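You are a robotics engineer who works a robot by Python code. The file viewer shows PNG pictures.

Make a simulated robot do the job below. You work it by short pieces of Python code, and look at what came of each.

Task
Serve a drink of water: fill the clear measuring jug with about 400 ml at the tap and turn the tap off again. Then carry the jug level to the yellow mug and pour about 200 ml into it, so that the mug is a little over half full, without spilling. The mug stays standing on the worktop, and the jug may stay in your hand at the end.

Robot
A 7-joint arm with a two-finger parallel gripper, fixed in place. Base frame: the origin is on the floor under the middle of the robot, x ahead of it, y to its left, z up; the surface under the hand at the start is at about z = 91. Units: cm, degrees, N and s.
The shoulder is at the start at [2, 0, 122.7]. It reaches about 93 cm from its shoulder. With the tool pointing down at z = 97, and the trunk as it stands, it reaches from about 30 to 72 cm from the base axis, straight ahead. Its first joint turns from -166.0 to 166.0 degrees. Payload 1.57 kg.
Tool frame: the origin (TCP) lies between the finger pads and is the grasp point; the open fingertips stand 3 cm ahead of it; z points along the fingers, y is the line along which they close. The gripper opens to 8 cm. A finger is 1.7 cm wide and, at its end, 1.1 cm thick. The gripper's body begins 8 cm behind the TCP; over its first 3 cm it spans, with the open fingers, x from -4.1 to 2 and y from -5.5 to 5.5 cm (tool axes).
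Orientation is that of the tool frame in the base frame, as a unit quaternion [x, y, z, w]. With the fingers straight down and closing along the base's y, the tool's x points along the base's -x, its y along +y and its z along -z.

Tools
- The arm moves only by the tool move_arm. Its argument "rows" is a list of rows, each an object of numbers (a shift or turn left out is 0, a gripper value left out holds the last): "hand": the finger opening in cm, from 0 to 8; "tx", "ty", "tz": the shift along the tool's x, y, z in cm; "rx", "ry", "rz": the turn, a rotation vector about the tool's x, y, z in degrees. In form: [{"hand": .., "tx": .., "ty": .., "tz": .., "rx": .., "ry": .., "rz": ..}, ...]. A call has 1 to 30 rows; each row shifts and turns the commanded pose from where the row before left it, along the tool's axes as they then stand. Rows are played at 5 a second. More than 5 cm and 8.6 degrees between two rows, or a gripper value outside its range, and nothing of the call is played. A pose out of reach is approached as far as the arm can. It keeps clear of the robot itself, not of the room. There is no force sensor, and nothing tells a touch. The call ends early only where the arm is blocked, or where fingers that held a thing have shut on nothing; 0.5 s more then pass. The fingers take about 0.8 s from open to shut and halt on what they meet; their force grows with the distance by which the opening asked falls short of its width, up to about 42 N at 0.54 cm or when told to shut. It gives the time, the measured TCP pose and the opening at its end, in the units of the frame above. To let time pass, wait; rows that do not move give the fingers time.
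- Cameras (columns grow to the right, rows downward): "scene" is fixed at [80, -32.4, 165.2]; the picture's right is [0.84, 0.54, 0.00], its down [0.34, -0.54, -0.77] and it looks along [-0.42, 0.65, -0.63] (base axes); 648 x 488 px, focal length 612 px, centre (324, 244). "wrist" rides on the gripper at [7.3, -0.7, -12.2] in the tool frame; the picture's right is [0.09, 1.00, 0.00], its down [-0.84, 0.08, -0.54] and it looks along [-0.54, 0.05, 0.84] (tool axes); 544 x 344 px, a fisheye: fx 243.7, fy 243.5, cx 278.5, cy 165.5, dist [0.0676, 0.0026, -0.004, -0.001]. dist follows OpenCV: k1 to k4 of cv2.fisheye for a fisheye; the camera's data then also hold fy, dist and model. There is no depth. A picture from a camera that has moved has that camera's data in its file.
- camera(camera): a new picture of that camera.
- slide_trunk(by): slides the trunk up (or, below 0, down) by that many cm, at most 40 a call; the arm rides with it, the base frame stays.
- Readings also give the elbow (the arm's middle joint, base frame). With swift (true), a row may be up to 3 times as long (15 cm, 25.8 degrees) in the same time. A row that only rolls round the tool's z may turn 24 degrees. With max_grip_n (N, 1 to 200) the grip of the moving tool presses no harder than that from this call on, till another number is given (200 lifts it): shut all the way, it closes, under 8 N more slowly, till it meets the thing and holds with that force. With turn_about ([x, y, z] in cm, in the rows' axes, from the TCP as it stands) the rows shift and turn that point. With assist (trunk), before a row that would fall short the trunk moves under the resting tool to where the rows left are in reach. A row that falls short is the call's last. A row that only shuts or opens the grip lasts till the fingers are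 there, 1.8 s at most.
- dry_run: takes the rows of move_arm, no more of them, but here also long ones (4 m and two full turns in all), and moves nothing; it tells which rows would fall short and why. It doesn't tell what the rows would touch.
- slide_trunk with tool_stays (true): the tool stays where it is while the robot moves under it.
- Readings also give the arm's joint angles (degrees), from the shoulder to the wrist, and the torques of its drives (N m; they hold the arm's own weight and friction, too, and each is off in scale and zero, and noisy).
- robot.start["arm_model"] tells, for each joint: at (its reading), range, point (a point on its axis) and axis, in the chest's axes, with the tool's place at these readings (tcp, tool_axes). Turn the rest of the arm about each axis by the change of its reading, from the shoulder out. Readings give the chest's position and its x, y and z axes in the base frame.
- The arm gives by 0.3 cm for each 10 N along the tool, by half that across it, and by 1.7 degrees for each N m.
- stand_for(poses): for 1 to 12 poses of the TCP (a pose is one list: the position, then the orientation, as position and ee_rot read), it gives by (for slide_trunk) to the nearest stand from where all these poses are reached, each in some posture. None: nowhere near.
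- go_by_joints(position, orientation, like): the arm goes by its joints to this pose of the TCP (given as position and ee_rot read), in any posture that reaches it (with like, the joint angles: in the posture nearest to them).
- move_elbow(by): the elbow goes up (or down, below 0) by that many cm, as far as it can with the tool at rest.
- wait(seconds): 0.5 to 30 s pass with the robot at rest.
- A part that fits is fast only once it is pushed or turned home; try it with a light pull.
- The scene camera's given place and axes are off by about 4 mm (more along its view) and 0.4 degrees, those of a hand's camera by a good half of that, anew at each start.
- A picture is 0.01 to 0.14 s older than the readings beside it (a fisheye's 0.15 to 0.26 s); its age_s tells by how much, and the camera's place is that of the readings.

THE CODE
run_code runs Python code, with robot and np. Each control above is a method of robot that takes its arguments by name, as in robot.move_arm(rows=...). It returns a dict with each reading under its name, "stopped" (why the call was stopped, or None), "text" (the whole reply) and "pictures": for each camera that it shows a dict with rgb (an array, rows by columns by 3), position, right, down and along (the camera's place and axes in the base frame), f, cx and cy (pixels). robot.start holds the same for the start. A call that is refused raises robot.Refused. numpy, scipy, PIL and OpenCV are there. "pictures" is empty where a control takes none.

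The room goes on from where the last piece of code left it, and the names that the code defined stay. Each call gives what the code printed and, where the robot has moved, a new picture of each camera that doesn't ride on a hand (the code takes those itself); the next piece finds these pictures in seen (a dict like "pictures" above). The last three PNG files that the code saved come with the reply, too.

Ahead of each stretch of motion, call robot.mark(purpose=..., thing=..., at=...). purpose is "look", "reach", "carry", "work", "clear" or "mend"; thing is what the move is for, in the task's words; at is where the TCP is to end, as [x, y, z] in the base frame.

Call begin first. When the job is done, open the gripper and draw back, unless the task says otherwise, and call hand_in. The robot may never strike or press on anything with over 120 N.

Request:
begin()

```text
The code runs in /workdir/runs/start0.
clock: 0.0
position: [49.46, -3.81, 133.18]
ee_rot: [0.0, 1.0, 0.0, 0.0]
finger_gap: 8.0
joint angles: [-8.9, 16.9, -17.7, 80.5, 5.1, 83.4, -8.7]
joint torques: [-0.56, -11.46, -0.88, -5.85, 0.11, 0.13, -0.05]
elbow: [15.46, 1.36, 156.07]
trunk travel left (down, up): [-40.7, 7.3]
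chest position: [-0.0, -0.06, 122.74]
chest axes: [[1.0, 0.0, 0.0], [0.0, 1.0, 0.0], [0.0, 0.0, 1.0]]
at 0 s; pictures: scene
```

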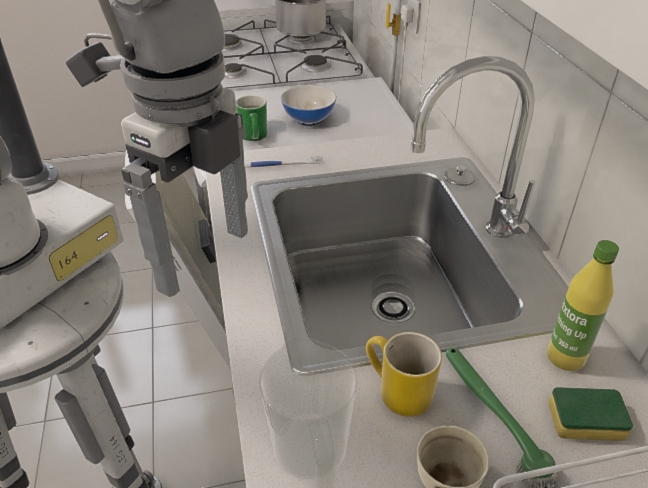

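```python
from PIL import Image
import cv2
print({k:v for k,v in robot.start.items() if k not in('pictures',)})
s=robot.camera(camera='scene'); w=robot.camera(camera='wrist')
S0=s['pictures']['scene'];W0=w['pictures']['wrist']
print({k:v for k,v in S0.items() if k!='rgb'});print({k:v for k,v in W0.items() if k!='rgb'})
def save(p,name,box=None,k=2):
    im=Image.fromarray(p['rgb'] if isinstance(p,dict) else p)
    if box: im=im.crop(box)
    im=im.resize((int(im.width*k),int(im.height*k)),Image.LANCZOS); im.save(name)
save(S0,'s.png');save(W0,'w.png');save(S0,'c.png',(230,310,500,488),4)
```

```text
{'stopped': None, 'text': 'clock: 0.0\nposition: [49.46, -3.81, 133.18]\nee_rot: [0.0, 1.0, 0.0, 0.0]\nfinger_gap: 8.0\njoint angles: [-8.9, 16.9, -17.7, 80.5, 5.1, 83.4, -8.7]\njoint torques: [-0.56, -11.46, -0.88, -5.85, 0.11, 0.13, -0.05]\nelbow: [15.46, 1.36, 156.07]\ntrunk travel left (down, up): [-40.7, 7.3]\nchest position: [-0.0, -0.06, 122.74]\nchest axes: [[1.0, 0.0, 0.0], [0.0, 1.0, 0.0], [0.0, 0.0, 1.0]]', 'clock': 0.0, 'position': [49.46, -3.81, 133.18], 'ee_rot': [0.0, 1.0, 0.0, 0.0], 'finger_gap': 8.0, 'joint angles': [-8.9, 16.9, -17.7, 80.5, 5.1, 83.4, -8.7], 'joint torques': [-0.56, -11.46, -0.88, -5.85, 0.11, 0.13, -0.05], 'elbow': [15.46, 1.36, 156.07], 'trunk travel left (down, up)': [-40.7, 7.3], 'chest position': [-0.0, -0.06, 122.74], 'chest axes': [[1.0, 0.0, 0.0], [0.0, 1.0, 0.0], [0.0, 0.0, 1.0]], 'arm_model': {'at': [-8.93, 16.88, -17.73, 80.48, 5.1, 83.4, -8.69], 'range': [[-164.0, 164.0], [-84.0, 118.0], [-147.0, 147.0], [2.0, 147.0], [-164.0, 164.0], [-115.0, 115.0], [-172.0, 172.0]], 'point': [[2.0, 0.0, -14.0], [2.0, 0.0, 0.0], [5.1, 0.49, 10.33], [15.57, 1.08, 33.5], [26.69, -0.31, 35.64], [49.39, -3.77, 32.99], [49.4, -3.77, 25.99]], 'axis':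 [[0.0, 0.0, -1.0], [-0.1552, 0.9879, 0.0], [0.2869, 0.0451, 0.9569], [0.14, 0.9862, -0.0884], [0.9821, -0.1497, -0.1145], [0.1507, 0.9886, -0.0001], [0.0004, -0.0001, -1.0]], 'slides': [False, False, False, False, False, False, False], 'tcp': [49.4, -3.77, 10.49], 'tool_axes': [[-1.0, -0.0005, -0.0004], [-0.0005, 1.0, -0.0001], [0.0004, -0.0001, -1.0]]}}
{'position': array([ 80. , -32.4, 165.2]), 'right': array([0.8435, 0.5372, 0.    ]), 'down': array([ 0.341 , -0.5354, -0.7727]), 'along': array([-0.4151,  0.6517, -0.6348]), 'f': 612.3, 'cx': 324.0, 'cy': 244.0, 'age_s': 0.027}
{'position': array([ 42.14,  -4.6 , 145.37]), 'right': array([-0.0933,  0.9956, -0.0017]), 'down': array([0.8364, 0.0793, 0.5423]), 'along': array([ 0.54  ,  0.0492, -0.8402]), 'f': 243.7, 'cx': 278.5, 'cy': 165.5, 'fy': 243.5, 'dist': array([ 0.0676,  0.0026, -0.004 , -0.001 ]), 'model': 'fisheye', 'age_s': 0.187}
at 0 s; pictures: s.png, w.png, c.png
```

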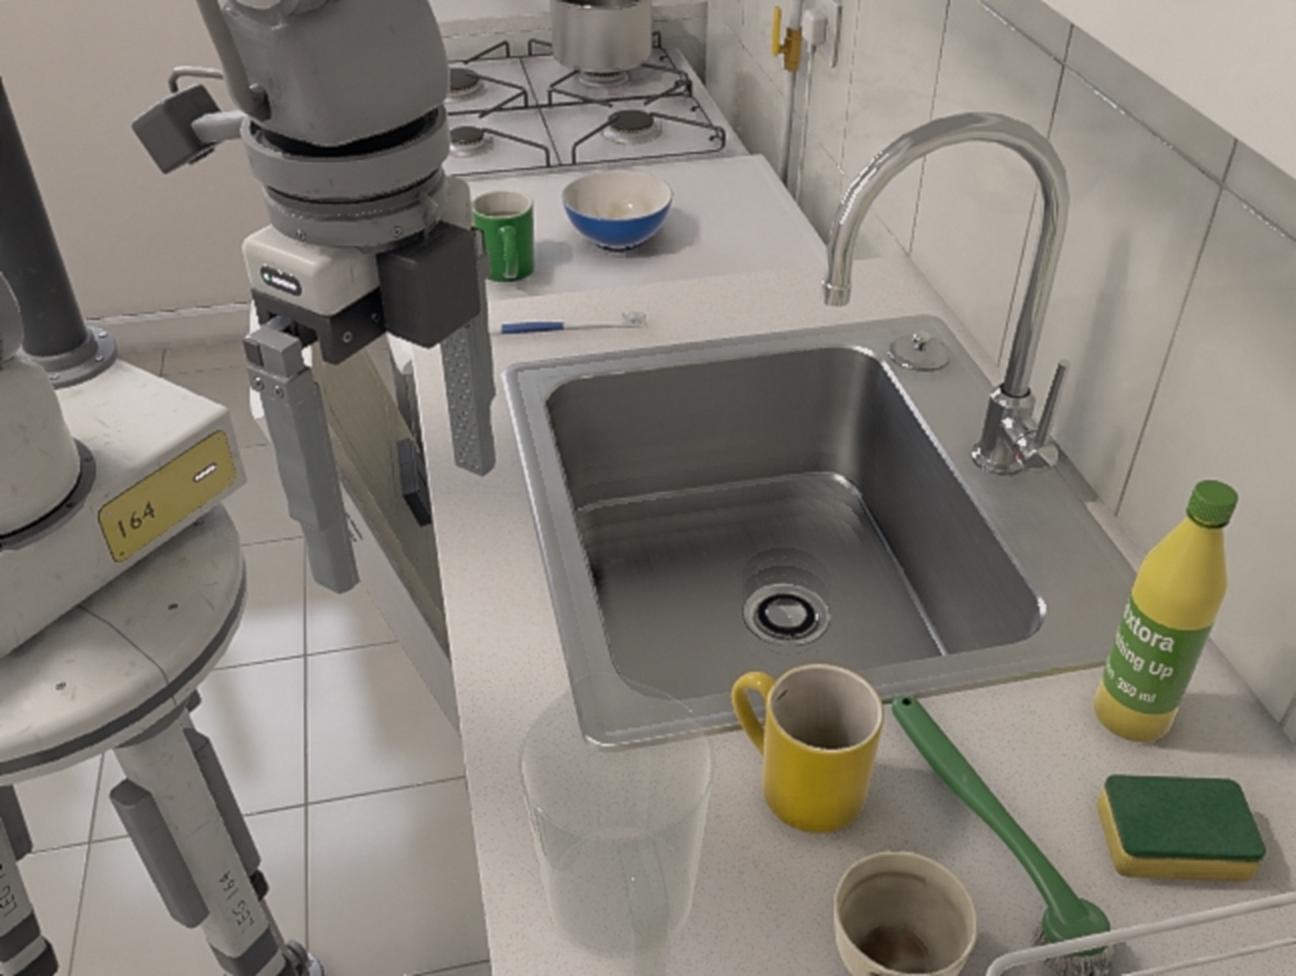

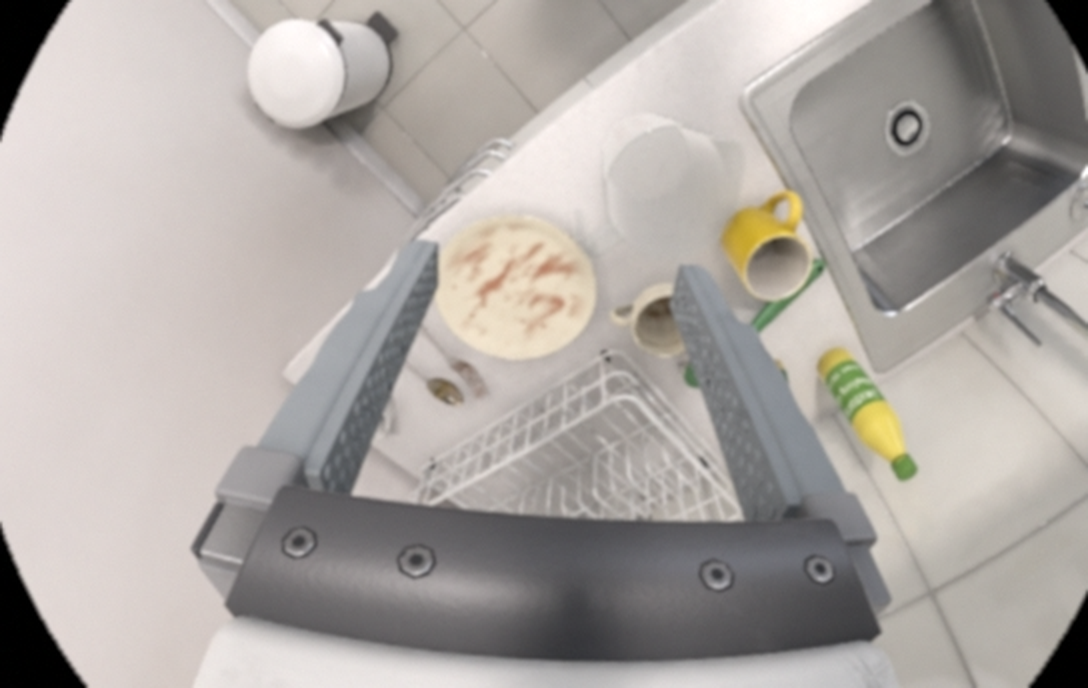

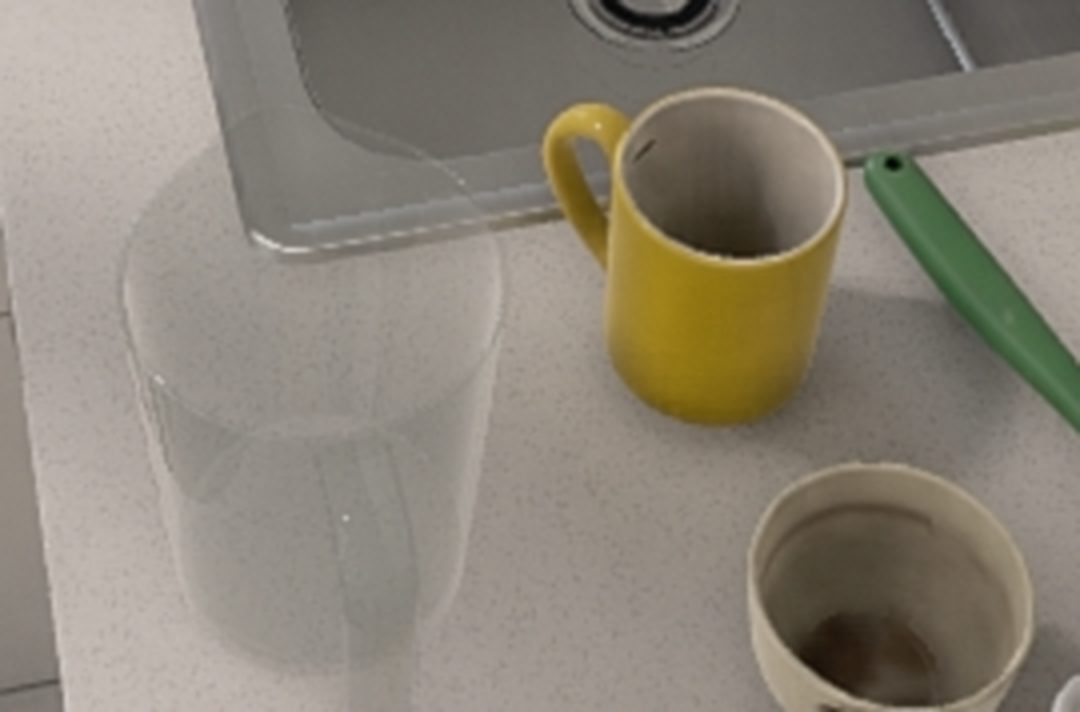

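```python
from scipy.spatial.transform import Rotation as Rot
def avg(cam,n=8):
    ps=[robot.camera(camera=cam)['pictures'][cam] for i in range(n)]
    p=dict(ps[-1]); p['f32']=np.mean([q['rgb'].astype(np.float32) for q in ps],0); p['rgb']=np.clip(p['f32']+.5,0,255).astype(np.uint8); return p
def enh(p,name,box,k=4,lo=None,hi=None,grid=0):
    a=p['f32'] if 'f32' in p else p['rgb'].astype(np.float32)
    a=a[box[1]:box[3],box[0]:box[2]]
    a=cv2.resize(a,None,fx=k,fy=k,interpolation=cv2.INTER_CUBIC)
    if lo is None: lo,hi=np.percentile(a,[1,99])
    a=np.clip((a-lo)/(hi-lo)*255,0,255).astype(np.uint8).copy()
    if grid:
        for x in range((box[0]//grid+1)*grid,box[2],grid):
            X=int((x-box[0]+.5)*k); cv2.line(a,(X,0),(X,8),(255,0,0),1); cv2.putText(a,str(x),(X-12,20),0,.4,(255,0,0),1)
        for y in range((box[1]//grid+1)*grid,box[3],grid):
            Y=int((y-box[1]+.5)*k); cv2.line(a,(0,Y),(8,Y),(255,0,0),1); cv2.putText(a,str(y),(10,Y+4),0,.4,(255,0,0),1)
    if name: Image.fromarray(a).save(name)
    return a
def ray(p,u,v):
    if p.get('model')=='fisheye':
        K=np.array([[p['f'],0,p['cx']],[0,p['fy'],p['cy']],[0,0,1]])
        xd=(u-p['cx'])/p['f'];yd=(v-p['cy'])/p['fy'];td=np.hypot(xd,yd);t=td;k=p['dist']
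        for i in range(20): t=td/(1+k[0]*t**2+k[1]*t**4+k[2]*t**6+k[3]*t**8)
        s=np.sin(t)/max(td,1e-9); d=xd*s*p['right']+yd*s*p['down']+np.cos(t)*p['along']
    else: d=(u-p['cx'])/p['f']*p['right']+(v-p['cy'])/p['f']*p['down']+p['along']
    return d/np.linalg.norm(d)
def onz(p,u,v,z):
    d=ray(p,u,v); return p['position']+d*(z-p['position'][2])/d[2]
def proj(p,X):
    X=np.atleast_2d(X)-p['position'];x=X@p['right'];y=X@p['down'];z=X@p['along']
    if p.get('model')=='fisheye':
        r=np.hypot(x,y);t=np.arctan2(r,z);k=p['dist'];td=t*(1+k[0]*t**2+k[1]*t**4+k[2]*t**6+k[3]*t**8)
        return np.c_[p['cx']+p['f']*td*x/r,p['cy']+p['fy']*td*y/r]
    return np.c_[p['cx']+p['f']*x/z,p['cy']+p['f']*y/z]
def tri(*obs):
    A=np.zeros((3,3));b=np.zeros(3)
    for p,u,v in obs:
        d=ray(p,u,v);M=np.eye(3)-np.outer(d,d);A+=M;b+=M@p['position']
    X=np.linalg.solve(A,b)
    return X.round(2),[round(float(np.linalg.norm(np.cross(X-p['position'],ray(p,u,v)))),2) for p,u,v in obs]
S0=avg('scene');W0=avg('wrist')
enh(S0,'a.png',(240,320,400,488),6,120,190,10)
enh(W0,'b.png',(260,30,430,190),6,160,235,10)
enh(S0,'c.png',(400,40,560,260),5,0,255,10)
print(robot.camera(camera='scene')['text'])
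for uv in [(215,200),(245,488),(298,372),(252,184),(467,157),(393,307),(409,395)]: print(uv,onz(S0,*uv,91))
```

```text
taken
(215, 200) [ 4.4565376  43.75588305 91.        ]
(245, 488) [49.45778082 -3.35388766 91.        ]
(298, 372) [44.62690579 15.76937982 91.        ]
(252, 184) [ 7.3103981  52.67131985 91.        ]
(467, 157) [42.327415   88.18832002 91.        ]
(393, 307) [50.39906184 35.86295176 91.        ]
(409, 395) [60.76935238 21.02241095 91.        ]
at 0 s; pictures: a.png, b.png, c.png
```

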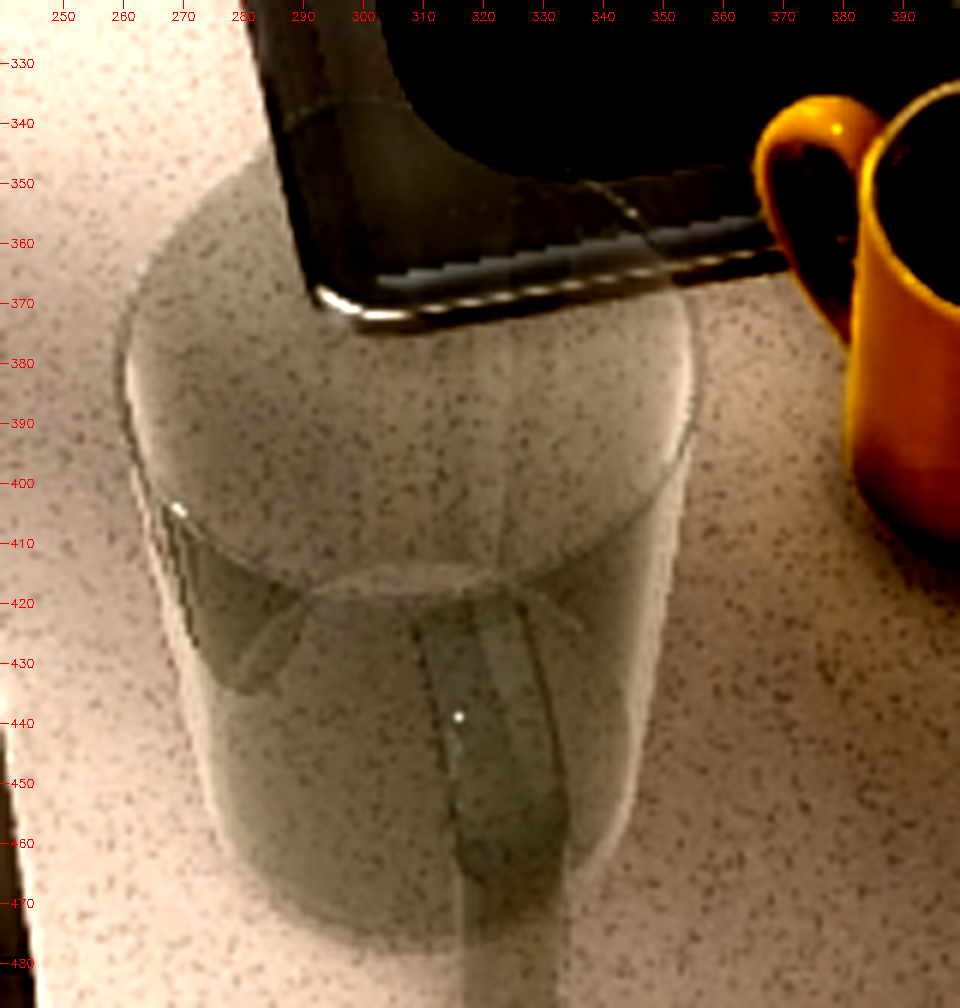

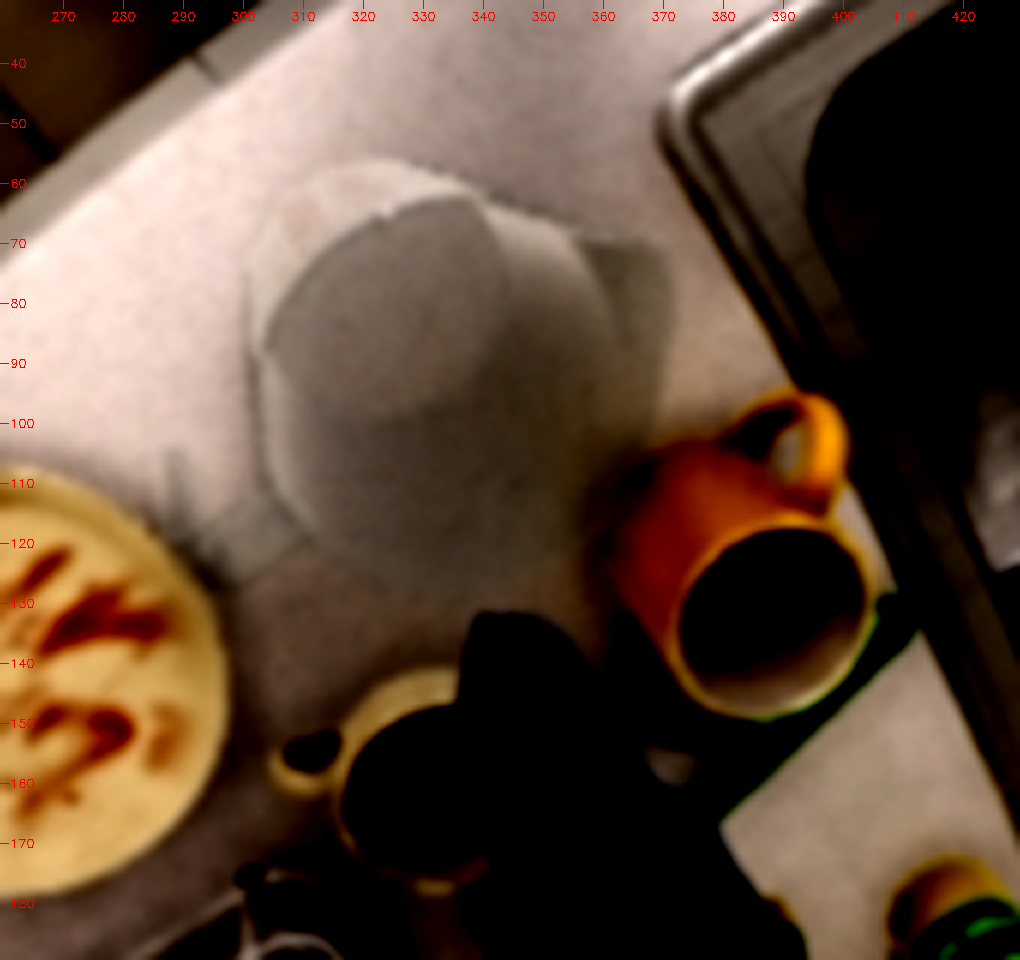

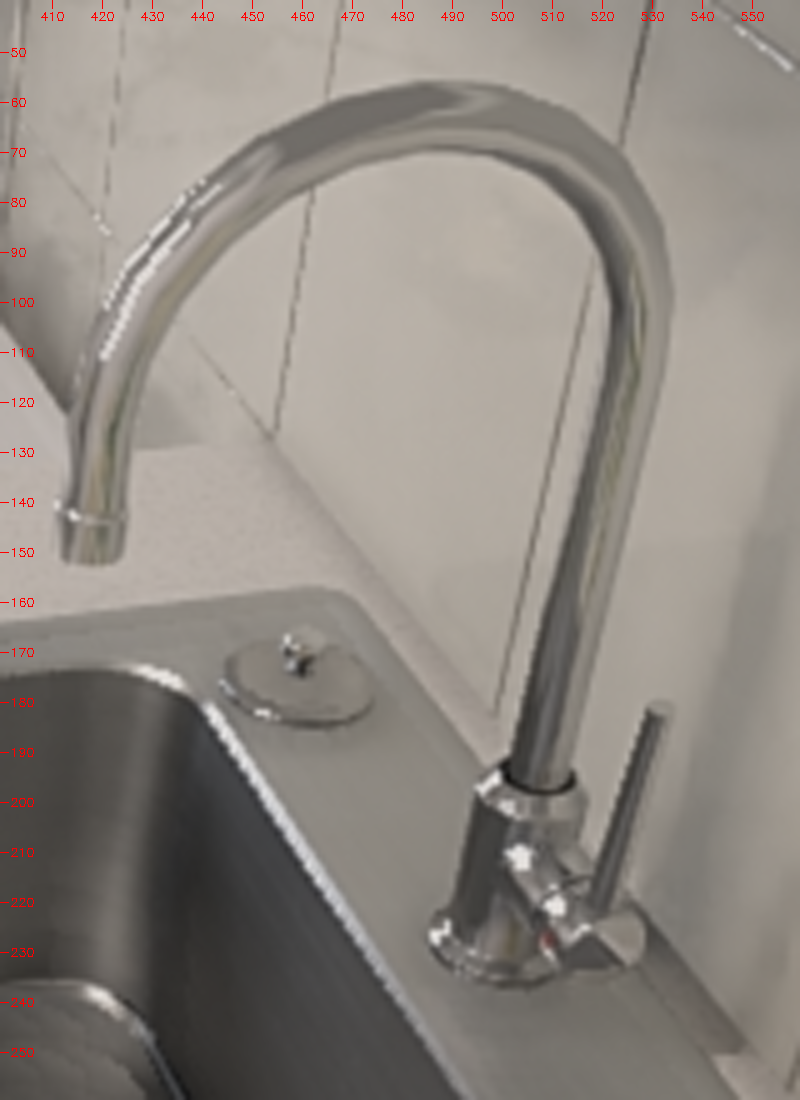

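```python
enh(W0,'b.png',(420,0,544,200),5,0,255,10)
enh(S0,'c.png',(470,170,550,250),12,0,255,10)
enh(S0,'a.png',(240,140,580,430),3.5,0,255,20)
print('drain',tri((S0,393,306.5),(W0,453,63.5)))
print('mug top',tri((S0,413,353.5),(W0,388,133)))
print('bottle cap',tri((S0,607,247),(W0,453,235)))
print('lever tip',tri((S0,531.5,181),(W0,519,171)))
print('sink corner',tri((S0,294,372),(W0,370,49)))
print('spout jug',tri((S0,298,336),(W0,370,72)))
```

```text
drain (array([43.81, 51.15, 74.64]), [0.08, 0.08])
mug top (array([ 60.61,  20.58, 100.49]), [0.08, 0.08])
bottle cap (array([ 78.1 ,  40.08, 113.64]), [0.01, 0.01])
lever tip (array([ 62.75,  60.87, 106.78]), [0.13, 0.13])
sink corner (array([44.7 , 15.06, 92.05]), [0.28, 0.28])
spout jug (array([ 47.99,  11.39, 105.1 ]), [0.09, 0.09])
at 0 s; pictures: b.png, c.png, a.png
```

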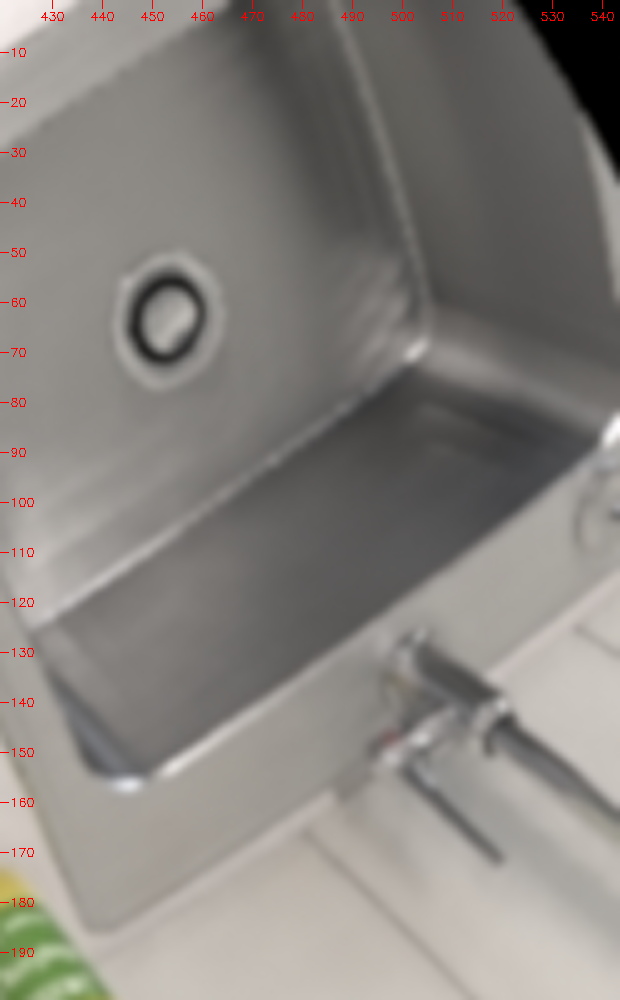

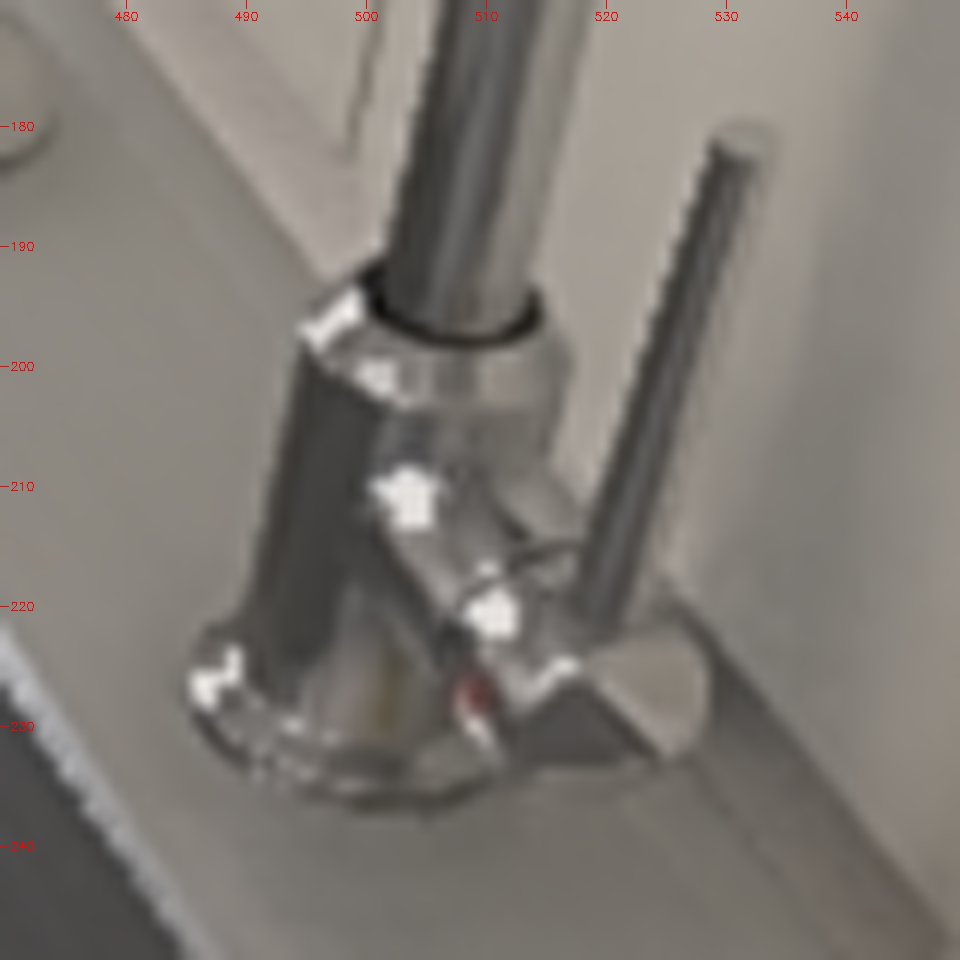

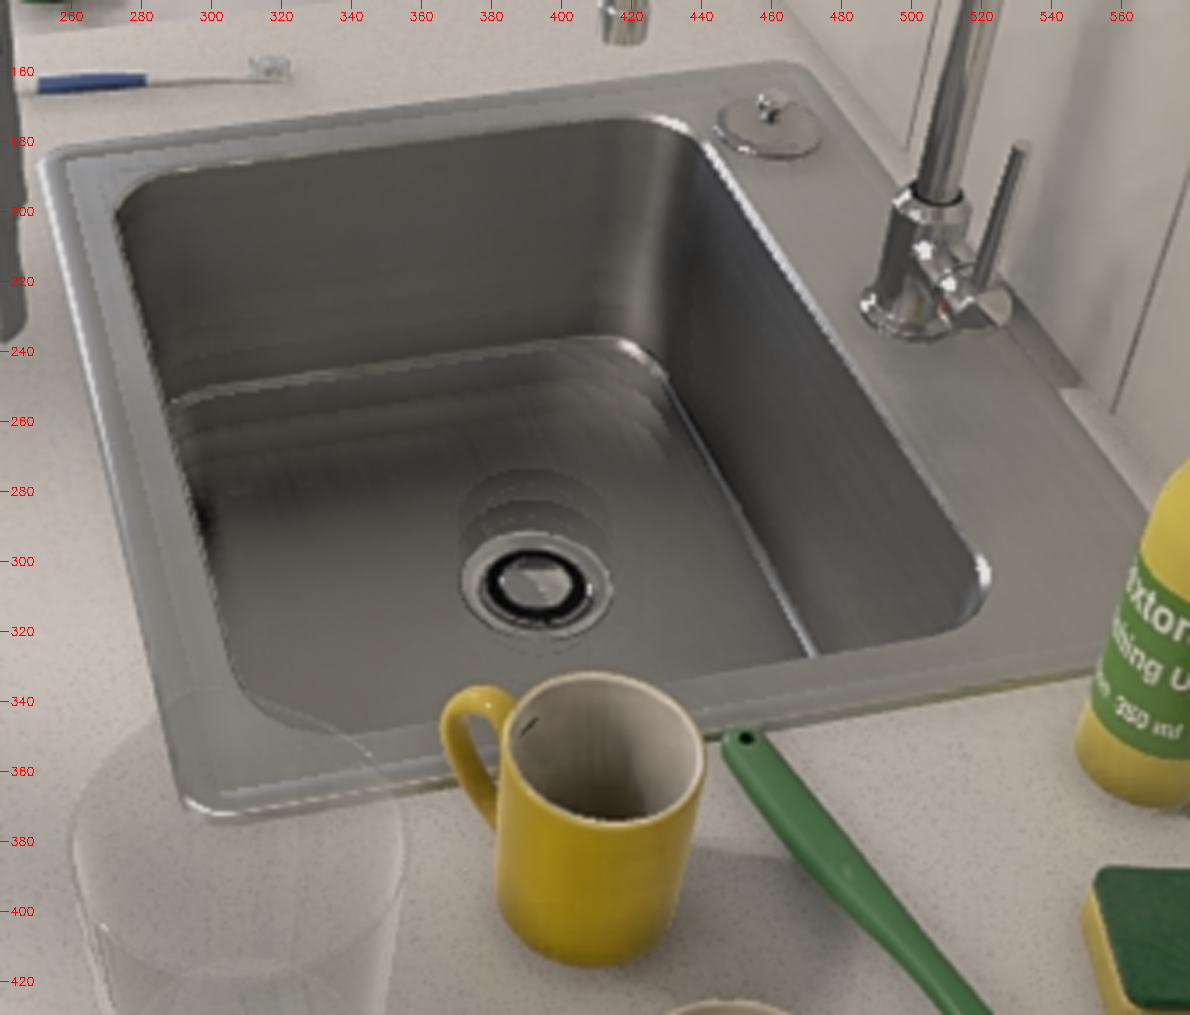

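```python
from scipy.optimize import least_squares
def D(pts,box,k): return np.array(pts,float)/k+np.array(box[:2])-.5
def fitc(obs,x0,z=None):
    def f(x):
        zz=x[2] if z is None else z
        r=[]
        for p,pts in obs:
            for u,v in pts: r.append(np.linalg.norm(onz(p,u,v,zz)[:2]-x[:2])-x[3])
        return np.array(r)
    s=least_squares(f,x0); return s.x.round(2),s.fun.round(2)
rimS=D([(117,365),(135,275),(160,232),(178,510),(250,570),(400,600),(550,565),(650,495),(697,375),(665,255),(630,212)],(240,320),6)
rimW=D([(262,350),(290,270),(380,215),(262,440),(300,520),(400,585),(480,597),(560,565),(490,203)],(260,30),6)
print('rim',fitc([(S0,rimS),(W0,rimW)],[52,5,105,6]))
bS=D([(400,947),(300,920),(215,820),(635,800),(580,870),(400,563),(300,600),(520,590)],(240,320),6)
bW=D([(380,158),(300,180),(250,280),(505,280),(400,418),(300,395),(470,195)],(260,30),6)
print('base',fitc([(S0,bS),(W0,bW)],[52,5,91,5]))
mS=D([(503,745),(598,672),(706,752),(610,826),(530,697),(680,700),(535,803),(680,803)],(240,140),3.5)
mW=D([(667,630),(790,515),(878,600),(760,722),(700,550),(850,540),(850,680),(695,695)],(260,30),6)
print('mug',fitc([(S0,mS),(W0,mW)],[60,20,100,4]))
mb=D([(592,966),(530,945),(498,900),(660,935),(680,895)],(240,140),3.5)
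for z in (90.5,91,91.5): print(z,fitc([(S0,mb)],[60,20,91,4],z))
for nm,pts in dict(front_edge=[(215,200),(245,488)],sink_out=D([(42,160),(185,800),(210,820),(1080,672),(800,62),(60,147)],(240,140),3.5),sink_in=D([(117,220),(236,675),(190,167),(620,117),(705,145),(985,560),(940,635),(380,733)],(240,140),3.5)).items():
    print(nm,[onz(S0,u,v,91.2)[:2].round(1) for u,v in pts])
print('lever base',tri((S0,520,221),(W0,501,153)))
print('red',tri((S0,509,227),(W0,497.5,147.5)))
print('neck',tri((S0,507.5,194),(W0,519,143)))
print('foot',onz(S0,499.5,227,91.4),onz(W0,503,132,91.4))
print('handle top',tri((S0,318,420),(W0,308,115)),tri((S0,324,460),(W0,296,123)))
```

```text
rim (array([ 52.98,   6.23, 105.54,   5.92]), array([-0.09,  0.02,  0.09, -0.08,  0.08,  0.02, -0.02,  0.07, -0.03,
       -0.09, -0.09,  0.  ,  0.35,  0.  , -0.14, -0.18, -0.1 ,  0.22,
        0.14, -0.18]))
base (array([52.97,  6.19, 91.29,  4.91]), array([-0.06, -0.04, -0.12,  0.19, -0.15,  0.06, -0.09, -0.09,  0.09,
        0.25, -0.07, -0.12,  0.12,  0.01,  0.01]))
mug (array([ 60.52,  20.57, 100.66,   4.  ]), array([-0.06, -0.08, -0.05, -0.13, -0.29,  0.09,  0.03, -0.22,  0.11,
        0.08,  0.04,  0.08,  0.32, -0.07,  0.24, -0.1 ]))
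90.5 (array([60.2 , 21.55, 87.54,  3.87]), array([ 0.07,  0.04, -0.05, -0.14,  0.09]))
91 (array([ 60.34,  21.18, -19.89,   3.84]), array([ 0.06,  0.04, -0.05, -0.14,  0.09]))
91.5 (array([60.47, 20.82, 92.41,  3.82]), array([ 0.06,  0.04, -0.05, -0.14,  0.09]))
front_edge [array([ 4.7, 43.6]), array([49.5, -3.4])]
sink_out [array([ 7.7, 52. ]), array([43.6, 15.8]), array([45.1, 15.5]), array([74.3, 44.2]), array([42.7, 87.9]), array([ 7.8, 53.8])]
sink_in [array([15.4, 49.4]), array([41.4, 23.1]), array([15.8, 56.3]), array([35.6, 75.5]), array([41.5, 75.5]), array([68.1, 49.1]), array([68., 43.]), array([48.8, 23.6])]
lever base (array([62.4 , 61.67, 97.72]), [0.05, 0.05])
red (array([61.16, 59.67, 97.13]), [0.05, 0.05])
neck (array([57.95, 66.83, 98.71]), [0.21, 0.21])
foot [58.00486019 66.33016215 91.4       ] [57.9931607  66.50264008 91.4       ]
handle top (array([ 57.11,   2.06, 105.02]), [0.13, 0.13]) (array([5.969e+01, 3.000e-02, 1.023e+02]), [0.35, 0.35])
at 0 s; pictures: none, as the robot has not moved
```

```python
nv=np.array([1,1,0])/2**.5; av=np.array([-1,1,0])/2**.5; ez=np.array([0,0,1.])
def NA(X): X=np.array(X,float); return np.array([X@nv,X@av,X[2]]).round(2)
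def onpl(p,u,v,n,c):
    d=ray(p,u,v); return p['position']+d*(c-p['position']@n)/(d@n)
for A in (2,5.7,9): X=onpl(S0,417.7,150,av,A); print('outlet',X.round(1),NA(X), 'top',NA(onpl(S0,487,62,av,A)))
print('wall foot',NA(onz(S0,558,258,91.3)),NA(onz(S0,454,128,91.3)))
print('tile top',NA(onpl(S0,648,90,nv,95)),NA(onpl(S0,522,0,nv,95)))
print('cream',tri((S0,452.5,457),(W0,334,161)))
print('plate',onz(W0,258,144,93),onz(W0,297,144,93),'rack corner',onz(W0,307,198,103),onz(S0,495,484,103))
def ori(az,p,roll=0):
    a,p=np.radians([az,p]); z=np.array([np.cos(p)*np.cos(a),np.cos(p)*np.sin(a),-np.sin(p)]); x=np.array([np.sin(p)*np.cos(a),np.sin(p)*np.sin(a),np.cos(p)])
    return Rot.from_matrix(np.c_[x,np.cross(z,x),z])*Rot.from_euler('z',roll,degrees=True)
def hd(az): a=np.radians(az); return np.array([np.cos(a),np.sin(a),0])
AM=robot.start['arm_model']
def fk(q,chest=np.array([0,-.06,122.74])):
    R=np.eye(3);t=np.zeros(3);pts=[]
    for i in range(7):
        p=np.array(AM['point'][i]);a=np.array(AM['axis'][i]);pts.append(R@p+t+chest)
        Ri=Rot.from_rotvec(a/np.linalg.norm(a)*np.radians(q[i]-AM['at'][i])).as_matrix()
        t=R@(p-Ri@p)+t;R=R@Ri
    return R@np.array(AM['tcp'])+t+chest,Rot.from_matrix(R@np.array(AM['tool_axes']).T),np.array(pts)
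def ik(P,R,q0,cz=122.74):
    lo,hi=np.array(AM['range']).T; q0=np.clip(q0,lo+.01,hi-.01)
    def f(q):
        p,r,_=fk(q,np.array([0,-.06,cz])); return np.r_[p-P,(r*R.inv()).as_rotvec()*57,0.002*(q-q0)]
    s=least_squares(f,q0,bounds=(lo,hi)); return s.x,np.linalg.norm(s.fun[:6])
J0=np.array([52.98,6.2,91.3])
for pit in (50,55,60):
    print('pitch',pit)
    K={'pre':(J0-9*hd(134)+[0,0,10.7]-9*ori(134,pit).apply([0,0,1]),ori(134,pit)),'grasp':(J0-9*hd(134)+[0,0,10.7],ori(134,pit)),
       'sink':(np.array([43.8,51.2,85.5])-9*hd(100),ori(100,pit)),'lever':(np.array([62.2,60.2,105]),ori(60,20)),
       'lev0':(np.array([60.5,20.6,108])-20*hd(85),ori(85,pit)),'pour':(np.array([60.5,20.6,118])-9*hd(85),ori(85,pit+77))}
    q=np.array(AM['at'])
    for k,(P,R) in K.items():
        q,e=ik(P,R,q); print(k,P.round(1),q.round(0),round(e,2))
    print(robot.stand_for(poses=[list(map(float,np.r_[P,R.as_quat()])) for P,R in K.values()])['text'])
```

```text
outlet [ 46.2  49.1 113.7] [ 67.38   2.   113.68] top [ 76.95   2.   127.73]
outlet [ 44.7  52.8 111.3] [ 68.91   5.7  111.34] top [ 78.92   5.7  126.03]
outlet [ 43.3  56.1 109.3] [ 70.27   9.   109.25] top [ 80.67   9.   124.51]
wall foot [94.51 -5.02 91.3 ] [94.28 45.46 91.3 ]
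tile top [ 95.   -11.55 127.6 ] [ 95.    26.74 127.91]
cream (array([70.93, 11.34, 96.73]), [0.07, 0.07])
plate [70.07461562 -7.07139499 93.        ] [69.18456294  2.35754271 93.        ] rack corner [ 77.56245828   5.18846665 103.        ] [ 76.95712238   6.86133786 103.        ]
pitch 50
pre [ 63.3  -4.4 108.9] [ 15.  80.  26.  17.   1. 115.  43.] 2.52
grasp [ 59.2  -0.3 102. ] [17. 76. 26. 39.  1. 98. 43.] 0.0
sink [45.4 42.3 85.5] [-11.  76.  31.  82.  28.  20.  72.] 0.0
lever [ 62.2  60.2 105. ] [-17.  88.  64.  53.  29.  -6.  82.] 0.0
lev0 [ 58.8   0.7 108. ] [37. 54. 38. 82. 12. 56. 77.] 0.0
pour [ 59.7  11.6 118. ] [-20.  52.   7.  54. -37.  94. 124.] 0.0
by: None
pitch 55
pre [ 62.8  -4.  109.4] [ 12.  80.  15.  13.   7. 115.  42.] 0.83
grasp [ 59.2  -0.3 102. ] [14. 70. 15. 47.  8. 91. 39.] 0.0
sink [45.4 42.3 85.5] [-19.  72.  22.  81.  36.  23.  71.] 0.0
lever [ 62.2  60.2 105. ] [-17.  88.  64.  53.  30.  -6.  80.] 0.0
lev0 [ 58.8   0.7 108. ] [34. 51. 34. 83. 11. 55. 79.] 0.0
pour [ 59.7  11.6 118. ] [-23.  54.   2.  52. -38.  97. 123.] 0.0
by: None
pitch 60
pre [ 62.4  -3.5 109.8] [  7.  70. -10.  29.  26. 105.  35.] 0.0
grasp [ 59.2  -0.3 102. ] [ 3. 65. -9. 54. 26. 87. 30.] 0.0
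sink [45.4 42.3 85.5] [-33.  69.   2.  80.  57.  30.  63.] 0.0
lever [ 62.2  60.2 105. ] [-39.  73.   3.  53. 127.  23.  42.] 0.0
lev0 [ 58.8   0.7 108. ] [-13.  52. -39.  83.  62.  75.  50.] 0.0
pour [ 59.7  11.6 118. ] [-49.  74. -77.  50.  23.  95.  94.] 0.0
by: None
at 0 s; pictures: scene
```

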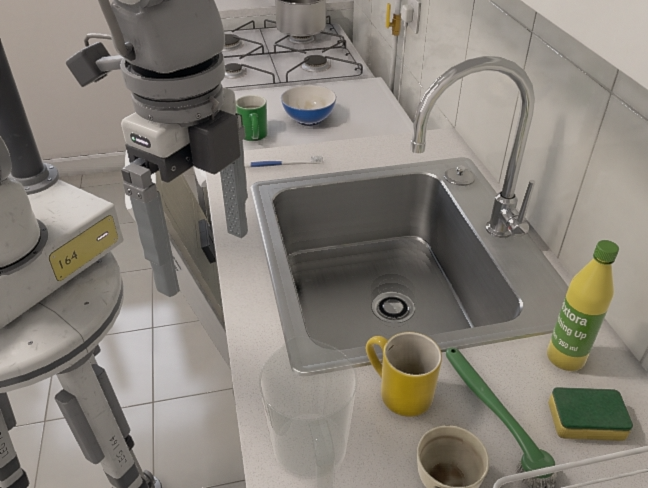

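```python
def sf(*PR): return robot.stand_for(poses=[list(map(float,np.r_[P,R.as_quat()])) for P,R in PR])['text']
for k,v in K.items(): print(k,sf(v))
for az in (45,55,65,75):
    for p in (0,15,30):
        P=np.array([62.7,61.1,105])-1.0*ori(az,p).apply([0,0,1])
        print(az,p,sf((P,ori(az,p))),sf((P,ori(az,p,180))))
```

```text
pre by: None
grasp by: 0.0
sink by: -10.0
lever by: -10.0
lev0 by: 0.0
pour by: 0.0
45 0 by: -10.0 by: -10.0
45 15 by: -10.0 by: -10.0
45 30 by: 0.0 by: 0.0
55 0 by: -10.0 by: -10.0
55 15 by: -10.0 by: -10.0
55 30 by: 0.0 by: 0.0
65 0 by: -10.0 by: -10.0
65 15 by: -10.0 by: -10.0
65 30 by: None by: None
75 0 by: -20.0 by: -20.0
75 15 by: None by: None
75 30 by: None by: None
at 0 s; pictures: scene
```

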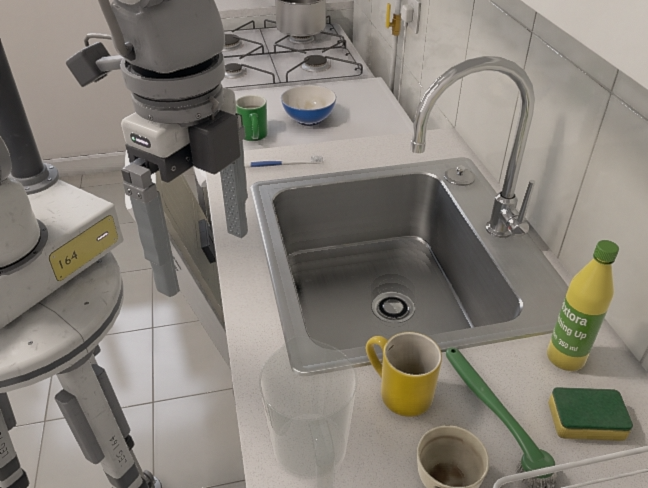

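```python
print(sf(*[K[k] for k in ('grasp','sink','lever','lev0','pour')]))
outer=D([(66,490),(70,415),(84,345),(112,275),(160,210),(225,152),(290,116),(370,90),(460,81),(540,96),(600,130),(645,180),(668,240),(674,300),(660,380),(630,520),(600,660)],(400,40),5)
inner=D([(128,490),(136,420),(155,355),(190,290),(240,233),(300,190),(370,161),(445,151),(520,163),(570,195),(600,245),(610,300),(598,380),(568,520),(535,660)],(400,40),5)
def spout(x):
    A0,phi,R,zc,r=x; c=nv*88.1+av*A0; d=hd(225+phi)
    t=np.linspace(0,np.pi,200)[:,None]
    return np.r_[c+ez*np.linspace(99,zc,100)[:,None], c+ez*zc+R*(1-np.cos(t))*d+R*np.sin(t)*ez, c+2*R*d+ez*np.linspace(zc,zc-6,50)[:,None]]
def res(x):
    C=spout(x)-S0['position']; o=[]
    for u,v in np.r_[outer,inner]:
        o.append(np.linalg.norm(np.cross(C,ray(S0,u,v)),axis=1).min()-x[4])
    return np.array(o)
s=least_squares(res,[5.7,0,9.6,116,1.2]);print(s.x,s.fun.round(2))
for ph in (-20,-10,-5,0,5,10,20):
    t=least_squares(lambda y:res([y[0],ph,*y[1:]]),[5.7,9.6,116,1.2]);print(ph,t.x.round(2),np.sqrt(np.mean(t.fun**2)).round(3),spout([t.x[0],ph,*t.x[1:]])[-1].round(1))
def over(p,name,box,k,curves,lo=0,hi=255,grid=10,col=(255,0,255)):
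    a=enh(p,None,box,k,lo,hi,grid)
    for c in curves:
        for u,v in proj(p,c): cv2.circle(a,(int((u-box[0]+.5)*k),int((v-box[1]+.5)*k)),1,col,-1)
    Image.fromarray(a).save(name)
over(S0,'a.png',(400,40,560,260),5,[spout(s.x)[::3]])
```

```text
by: 0.0
[  6.00468246  -1.33981127   9.49036584 116.27541485   1.08121108] [-0.1   0.03  0.04  0.15  0.13  0.1   0.01 -0.08 -0.07 -0.02 -0.    0.03
 -0.03 -0.07 -0.15 -0.04  0.07  0.   -0.01  0.09  0.07  0.04  0.04  0.05
  0.06 -0.05 -0.12 -0.07 -0.04 -0.01 -0.05  0.01]
-20 [  5.53   8.73 115.91   1.11] 0.353 [ 42.6  58.8 109.9]
-10 [  5.78   8.99 116.2    1.09] 0.18 [ 43.5  56.1 110.2]
-5 [  5.92   9.24 116.27   1.09] 0.1 [ 43.9  54.6 110.3]
0 [  6.04   9.59 116.27   1.08] 0.078 [ 44.5  53.  110.3]
5 [  6.16  10.06 116.2    1.07] 0.154 [ 45.   51.2 110.2]
10 [  6.26  10.71 116.     1.06] 0.257 [ 45.6  49.2 110. ]
20 [  6.11  13.33 114.62   1.05] 0.389 [ 46.7  42.5 108.6]
at 0 s; pictures: scene, a.png
```

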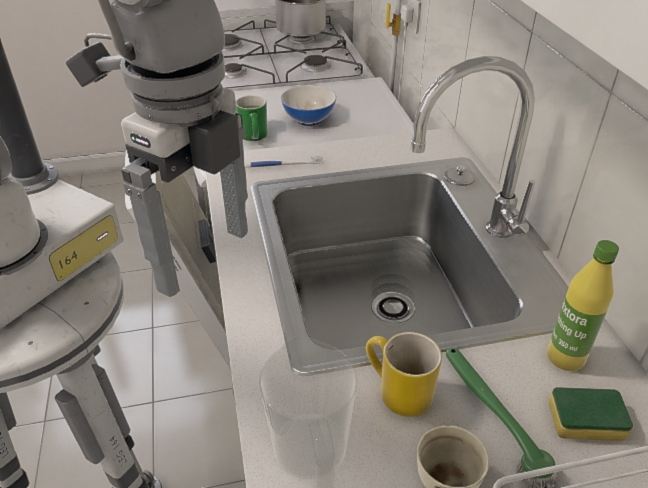

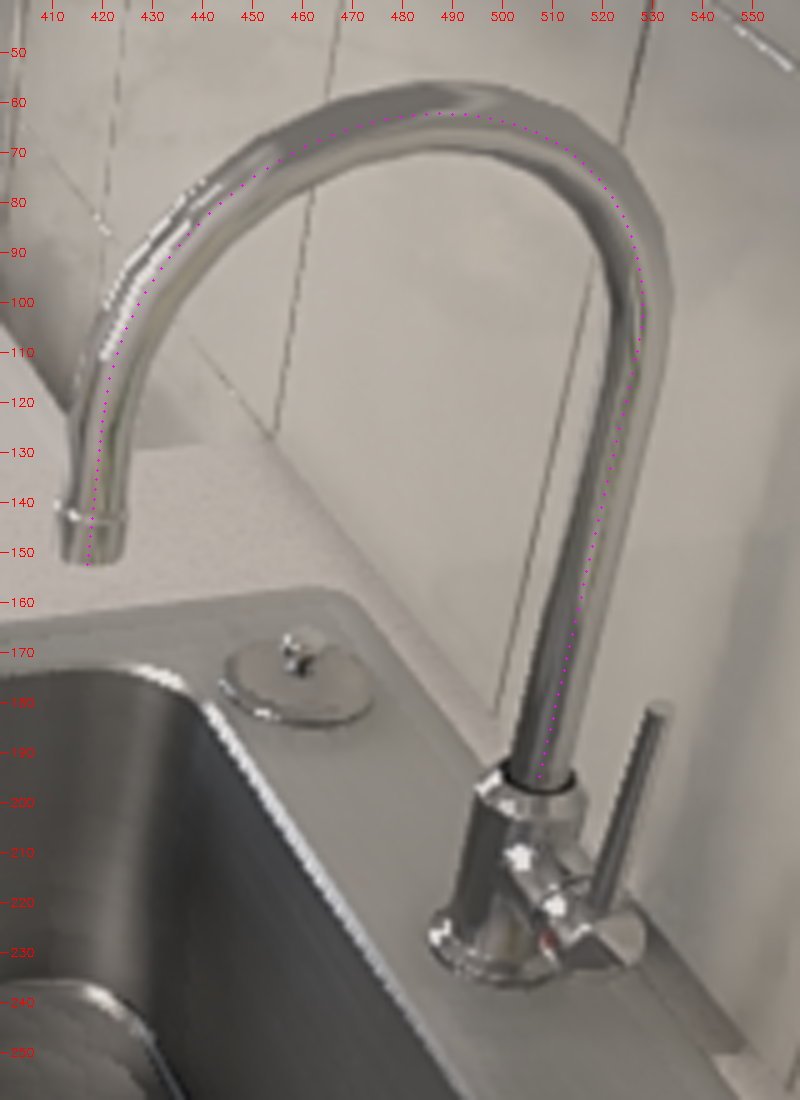

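```python
from scipy.interpolate import CubicSpline, PchipInterpolator
from scipy.spatial.transform import Slerp
from scipy.ndimage import gaussian_filter1d
W0=avg('wrist',24)
g=W0['f32'].mean(2)
enh({'f32':np.repeat(g[...,None],3,2)},'b.png',(270,85,330,140),16,175,228,10)
CP=np.array(robot.start['position']);CR=Rot.from_quat(robot.start['ee_rot']);CH=8.0
def torows(poses,P=None,R=None,hands=None):
    P=CP if P is None else P;R=CR if R is None else R;rows=[]
    for i,(p,r) in enumerate(poses):
        t=R.inv().apply(p-P);w=(R.inv()*r).as_rotvec(degrees=True)
        d=dict(zip(('tx','ty','tz','rx','ry','rz'),map(float,np.r_[t,w])))
        if hands is not None and hands[i] is not None: d['hand']=float(hands[i])
        rows.append(d);P,R=p,r
    return rows
def path(wps,v=3.0,w=6.0,blend=0.6,ramp=3,P=None,R=None):
    # rounded polyline through the waypoints, eased at both ends; v cm and w degrees a row
    P=CP if P is None else P;R=CR if R is None else R
    Ps=np.array([P]+[p for p,r in wps],float);Rs=Rot.concatenate([R]+[r for p,r in wps])
    seg=[max(np.linalg.norm(Ps[i+1]-Ps[i])/v,np.degrees((Rs[i].inv()*Rs[i+1]).magnitude())/w,1e-3) for i in range(len(wps))]
    s=np.r_[0,np.cumsum(seg)];u=np.linspace(0,s[-1],1001)
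    X=np.c_[[np.interp(u,s,Ps[:,k]) for k in range(3)]].T;Q=Slerp(s,Rs)(u).as_quat()
    for i in range(1,len(Q)):
        if Q[i]@Q[i-1]<0:Q[i]*=-1
    Y=np.c_[X,Q]
    if len(wps)>1 and blend:
        Z=np.r_[2*Y[0]-Y[:0:-1],Y,2*Y[-1]-Y[-2::-1]];Y=gaussian_filter1d(Z,min(blend/s[-1]*1000,240),axis=0)[1000:2001]
    ramp=min(ramp,max(s[-1],1));n=int(np.ceil(s[-1]+ramp));t=np.linspace(0,n,n*20+1)
    vel=np.clip(np.minimum(t,n-t)/ramp,0,1);vel=vel*vel*(3-2*vel);c=np.r_[0,np.cumsum((vel[1:]+vel[:-1])/2)];c=c[20::20]/c[-1]*s[-1]
    Y=np.c_[[np.interp(c,u,Y[:,k]) for k in range(7)]].T
    return [(y[:3],Rot.from_quat(y[3:])) for y in Y]
def play(poses,hands=None,quiet=False,**kw):
    global CP,CR,LAST
    assert len(poses)<=30,len(poses)
    r=robot.move_arm(rows=torows(poses,hands=hands),**kw);LAST=r
    CP,CR=poses[-1]
    e=np.array(r['position'])-CP;er=(Rot.from_quat(r['ee_rot'])*CR.inv()).as_rotvec(degrees=True)
    if not quiet: print(r['text']);
    print('rows',len(poses),'stopped',r['stopped'],'err',e.round(2),er.round(2))
    if r['stopped']: CP,CR=np.array(r['position']),Rot.from_quat(r['ee_rot'])
    return r
def dry(poses): print(robot.dry_run(rows=torows(poses))['text'])
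G0=J0-9*hd(134)+[0,0,10.7]
JS=np.array([44.0,51.8,74.8])
seq=[(G0+[0,0,9],ori(134,60)),(G0,ori(134,60)),(G0+[0,0,6],ori(134,60)),(JS-9*hd(95)+[0,-8,33],ori(95,60)),(JS-9*hd(95)+[0,0,10.7],ori(95,60)),(JS-13*hd(95)+[0,0,22],ori(95,60)),(np.array([56,53,105]),ori(55,25)),(np.array([62.2,60.3,105.3]),ori(55,25)),(np.array([56,53,105]),ori(55,25)),(JS-13*hd(95)+[0,0,22],ori(95,60)),(JS-9*hd(95)+[0,0,10.7],ori(95,60)),(JS-9*hd(95)+[0,-8,33],ori(95,60)),K['lev0'],K['pour']]
dry(seq)
```

```text
every row is in reach
at 0 s; pictures: scene, b.png
```

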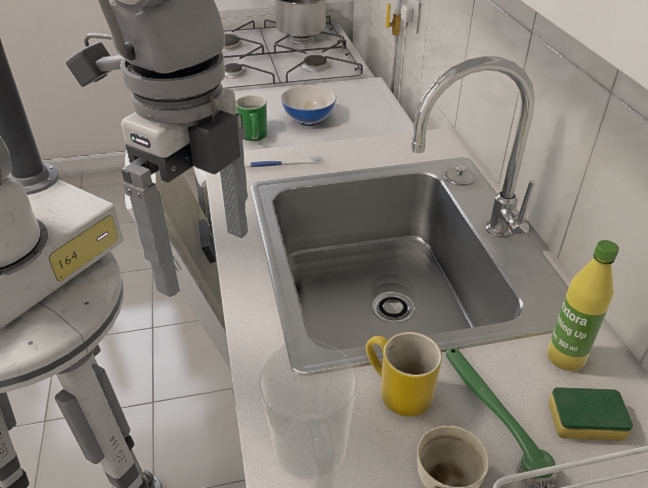

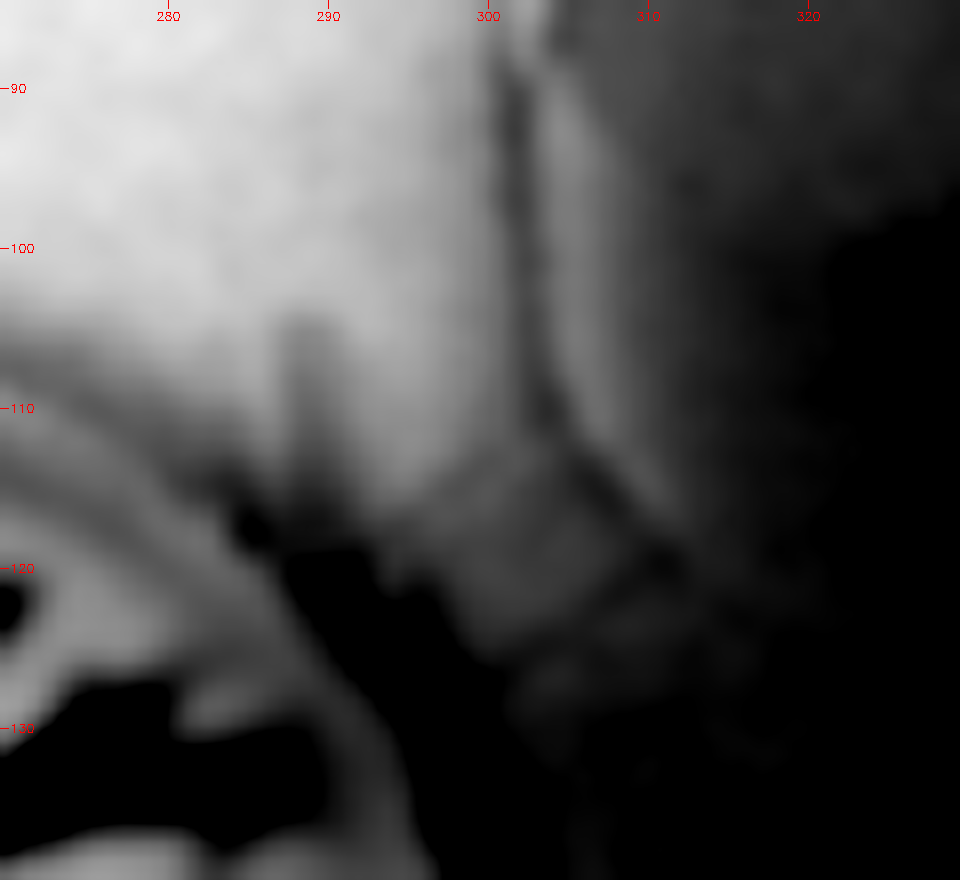

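```python
enh({'f32':np.repeat((g-cv2.GaussianBlur(g,(0,0),4))[...,None],3,2)},'b.png',(270,85,330,140),16,-8,8,10)
f=hd(134);l=hd(44)
for off in (-1.1,1.1):
  for uv in [(287,104),(291,104),(287,112),(291.5,112),(287,118),(292,118),(293,116.5),(301,112),(302,116),(294,122),(299,126),(311,120)]:
    X=onpl(W0,*uv,l,J0@l+off)-J0;print(off,uv,round(-X@f,1),round(X[2]+91.3,1))
for uv,z in [((308.5,423),104.5),((326,420),104.5),((315,455),103.5),((334,453),103.5),((316,487),97),((334,487),97)]:
    X=onz(S0,*uv,z)-J0;print(uv,round(-X@f,2),round(X@l,2))
```

```text
-1.1 (287, 104) 9.4 95.0
-1.1 (291, 104) 8.4 96.8
-1.1 (287, 112) 9.5 99.7
-1.1 (291.5, 112) 8.5 101.4
-1.1 (287, 118) 9.7 102.7
-1.1 (292, 118) 8.6 104.4
-1.1 (293, 116.5) 8.3 104.0
-1.1 (301, 112) 6.6 104.6
-1.1 (302, 116) 6.6 106.6
-1.1 (294, 122) 8.3 106.7
-1.1 (299, 126) 7.5 109.5
-1.1 (311, 120) 5.2 110.4
1.1 (287, 104) 10.8 87.2
1.1 (291, 104) 9.6 89.3
1.1 (287, 112) 11.0 92.6
1.1 (291.5, 112) 9.8 94.5
1.1 (287, 118) 11.1 96.1
1.1 (292, 118) 9.9 98.0
1.1 (293, 116.5) 9.6 97.6
1.1 (301, 112) 7.6 98.3
1.1 (302, 116) 7.6 100.5
1.1 (294, 122) 9.5 100.7
1.1 (299, 126) 8.6 104.0
1.1 (311, 120) 6.0 104.9
(308.5, 423) 5.61 -0.87
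(326, 420) 5.61 1.19
(315, 455) 9.17 -0.8
(334, 453) 9.35 1.34
(316, 487) 9.38 -0.78
(334, 487) 9.81 1.31
at 0 s; pictures: b.png
```

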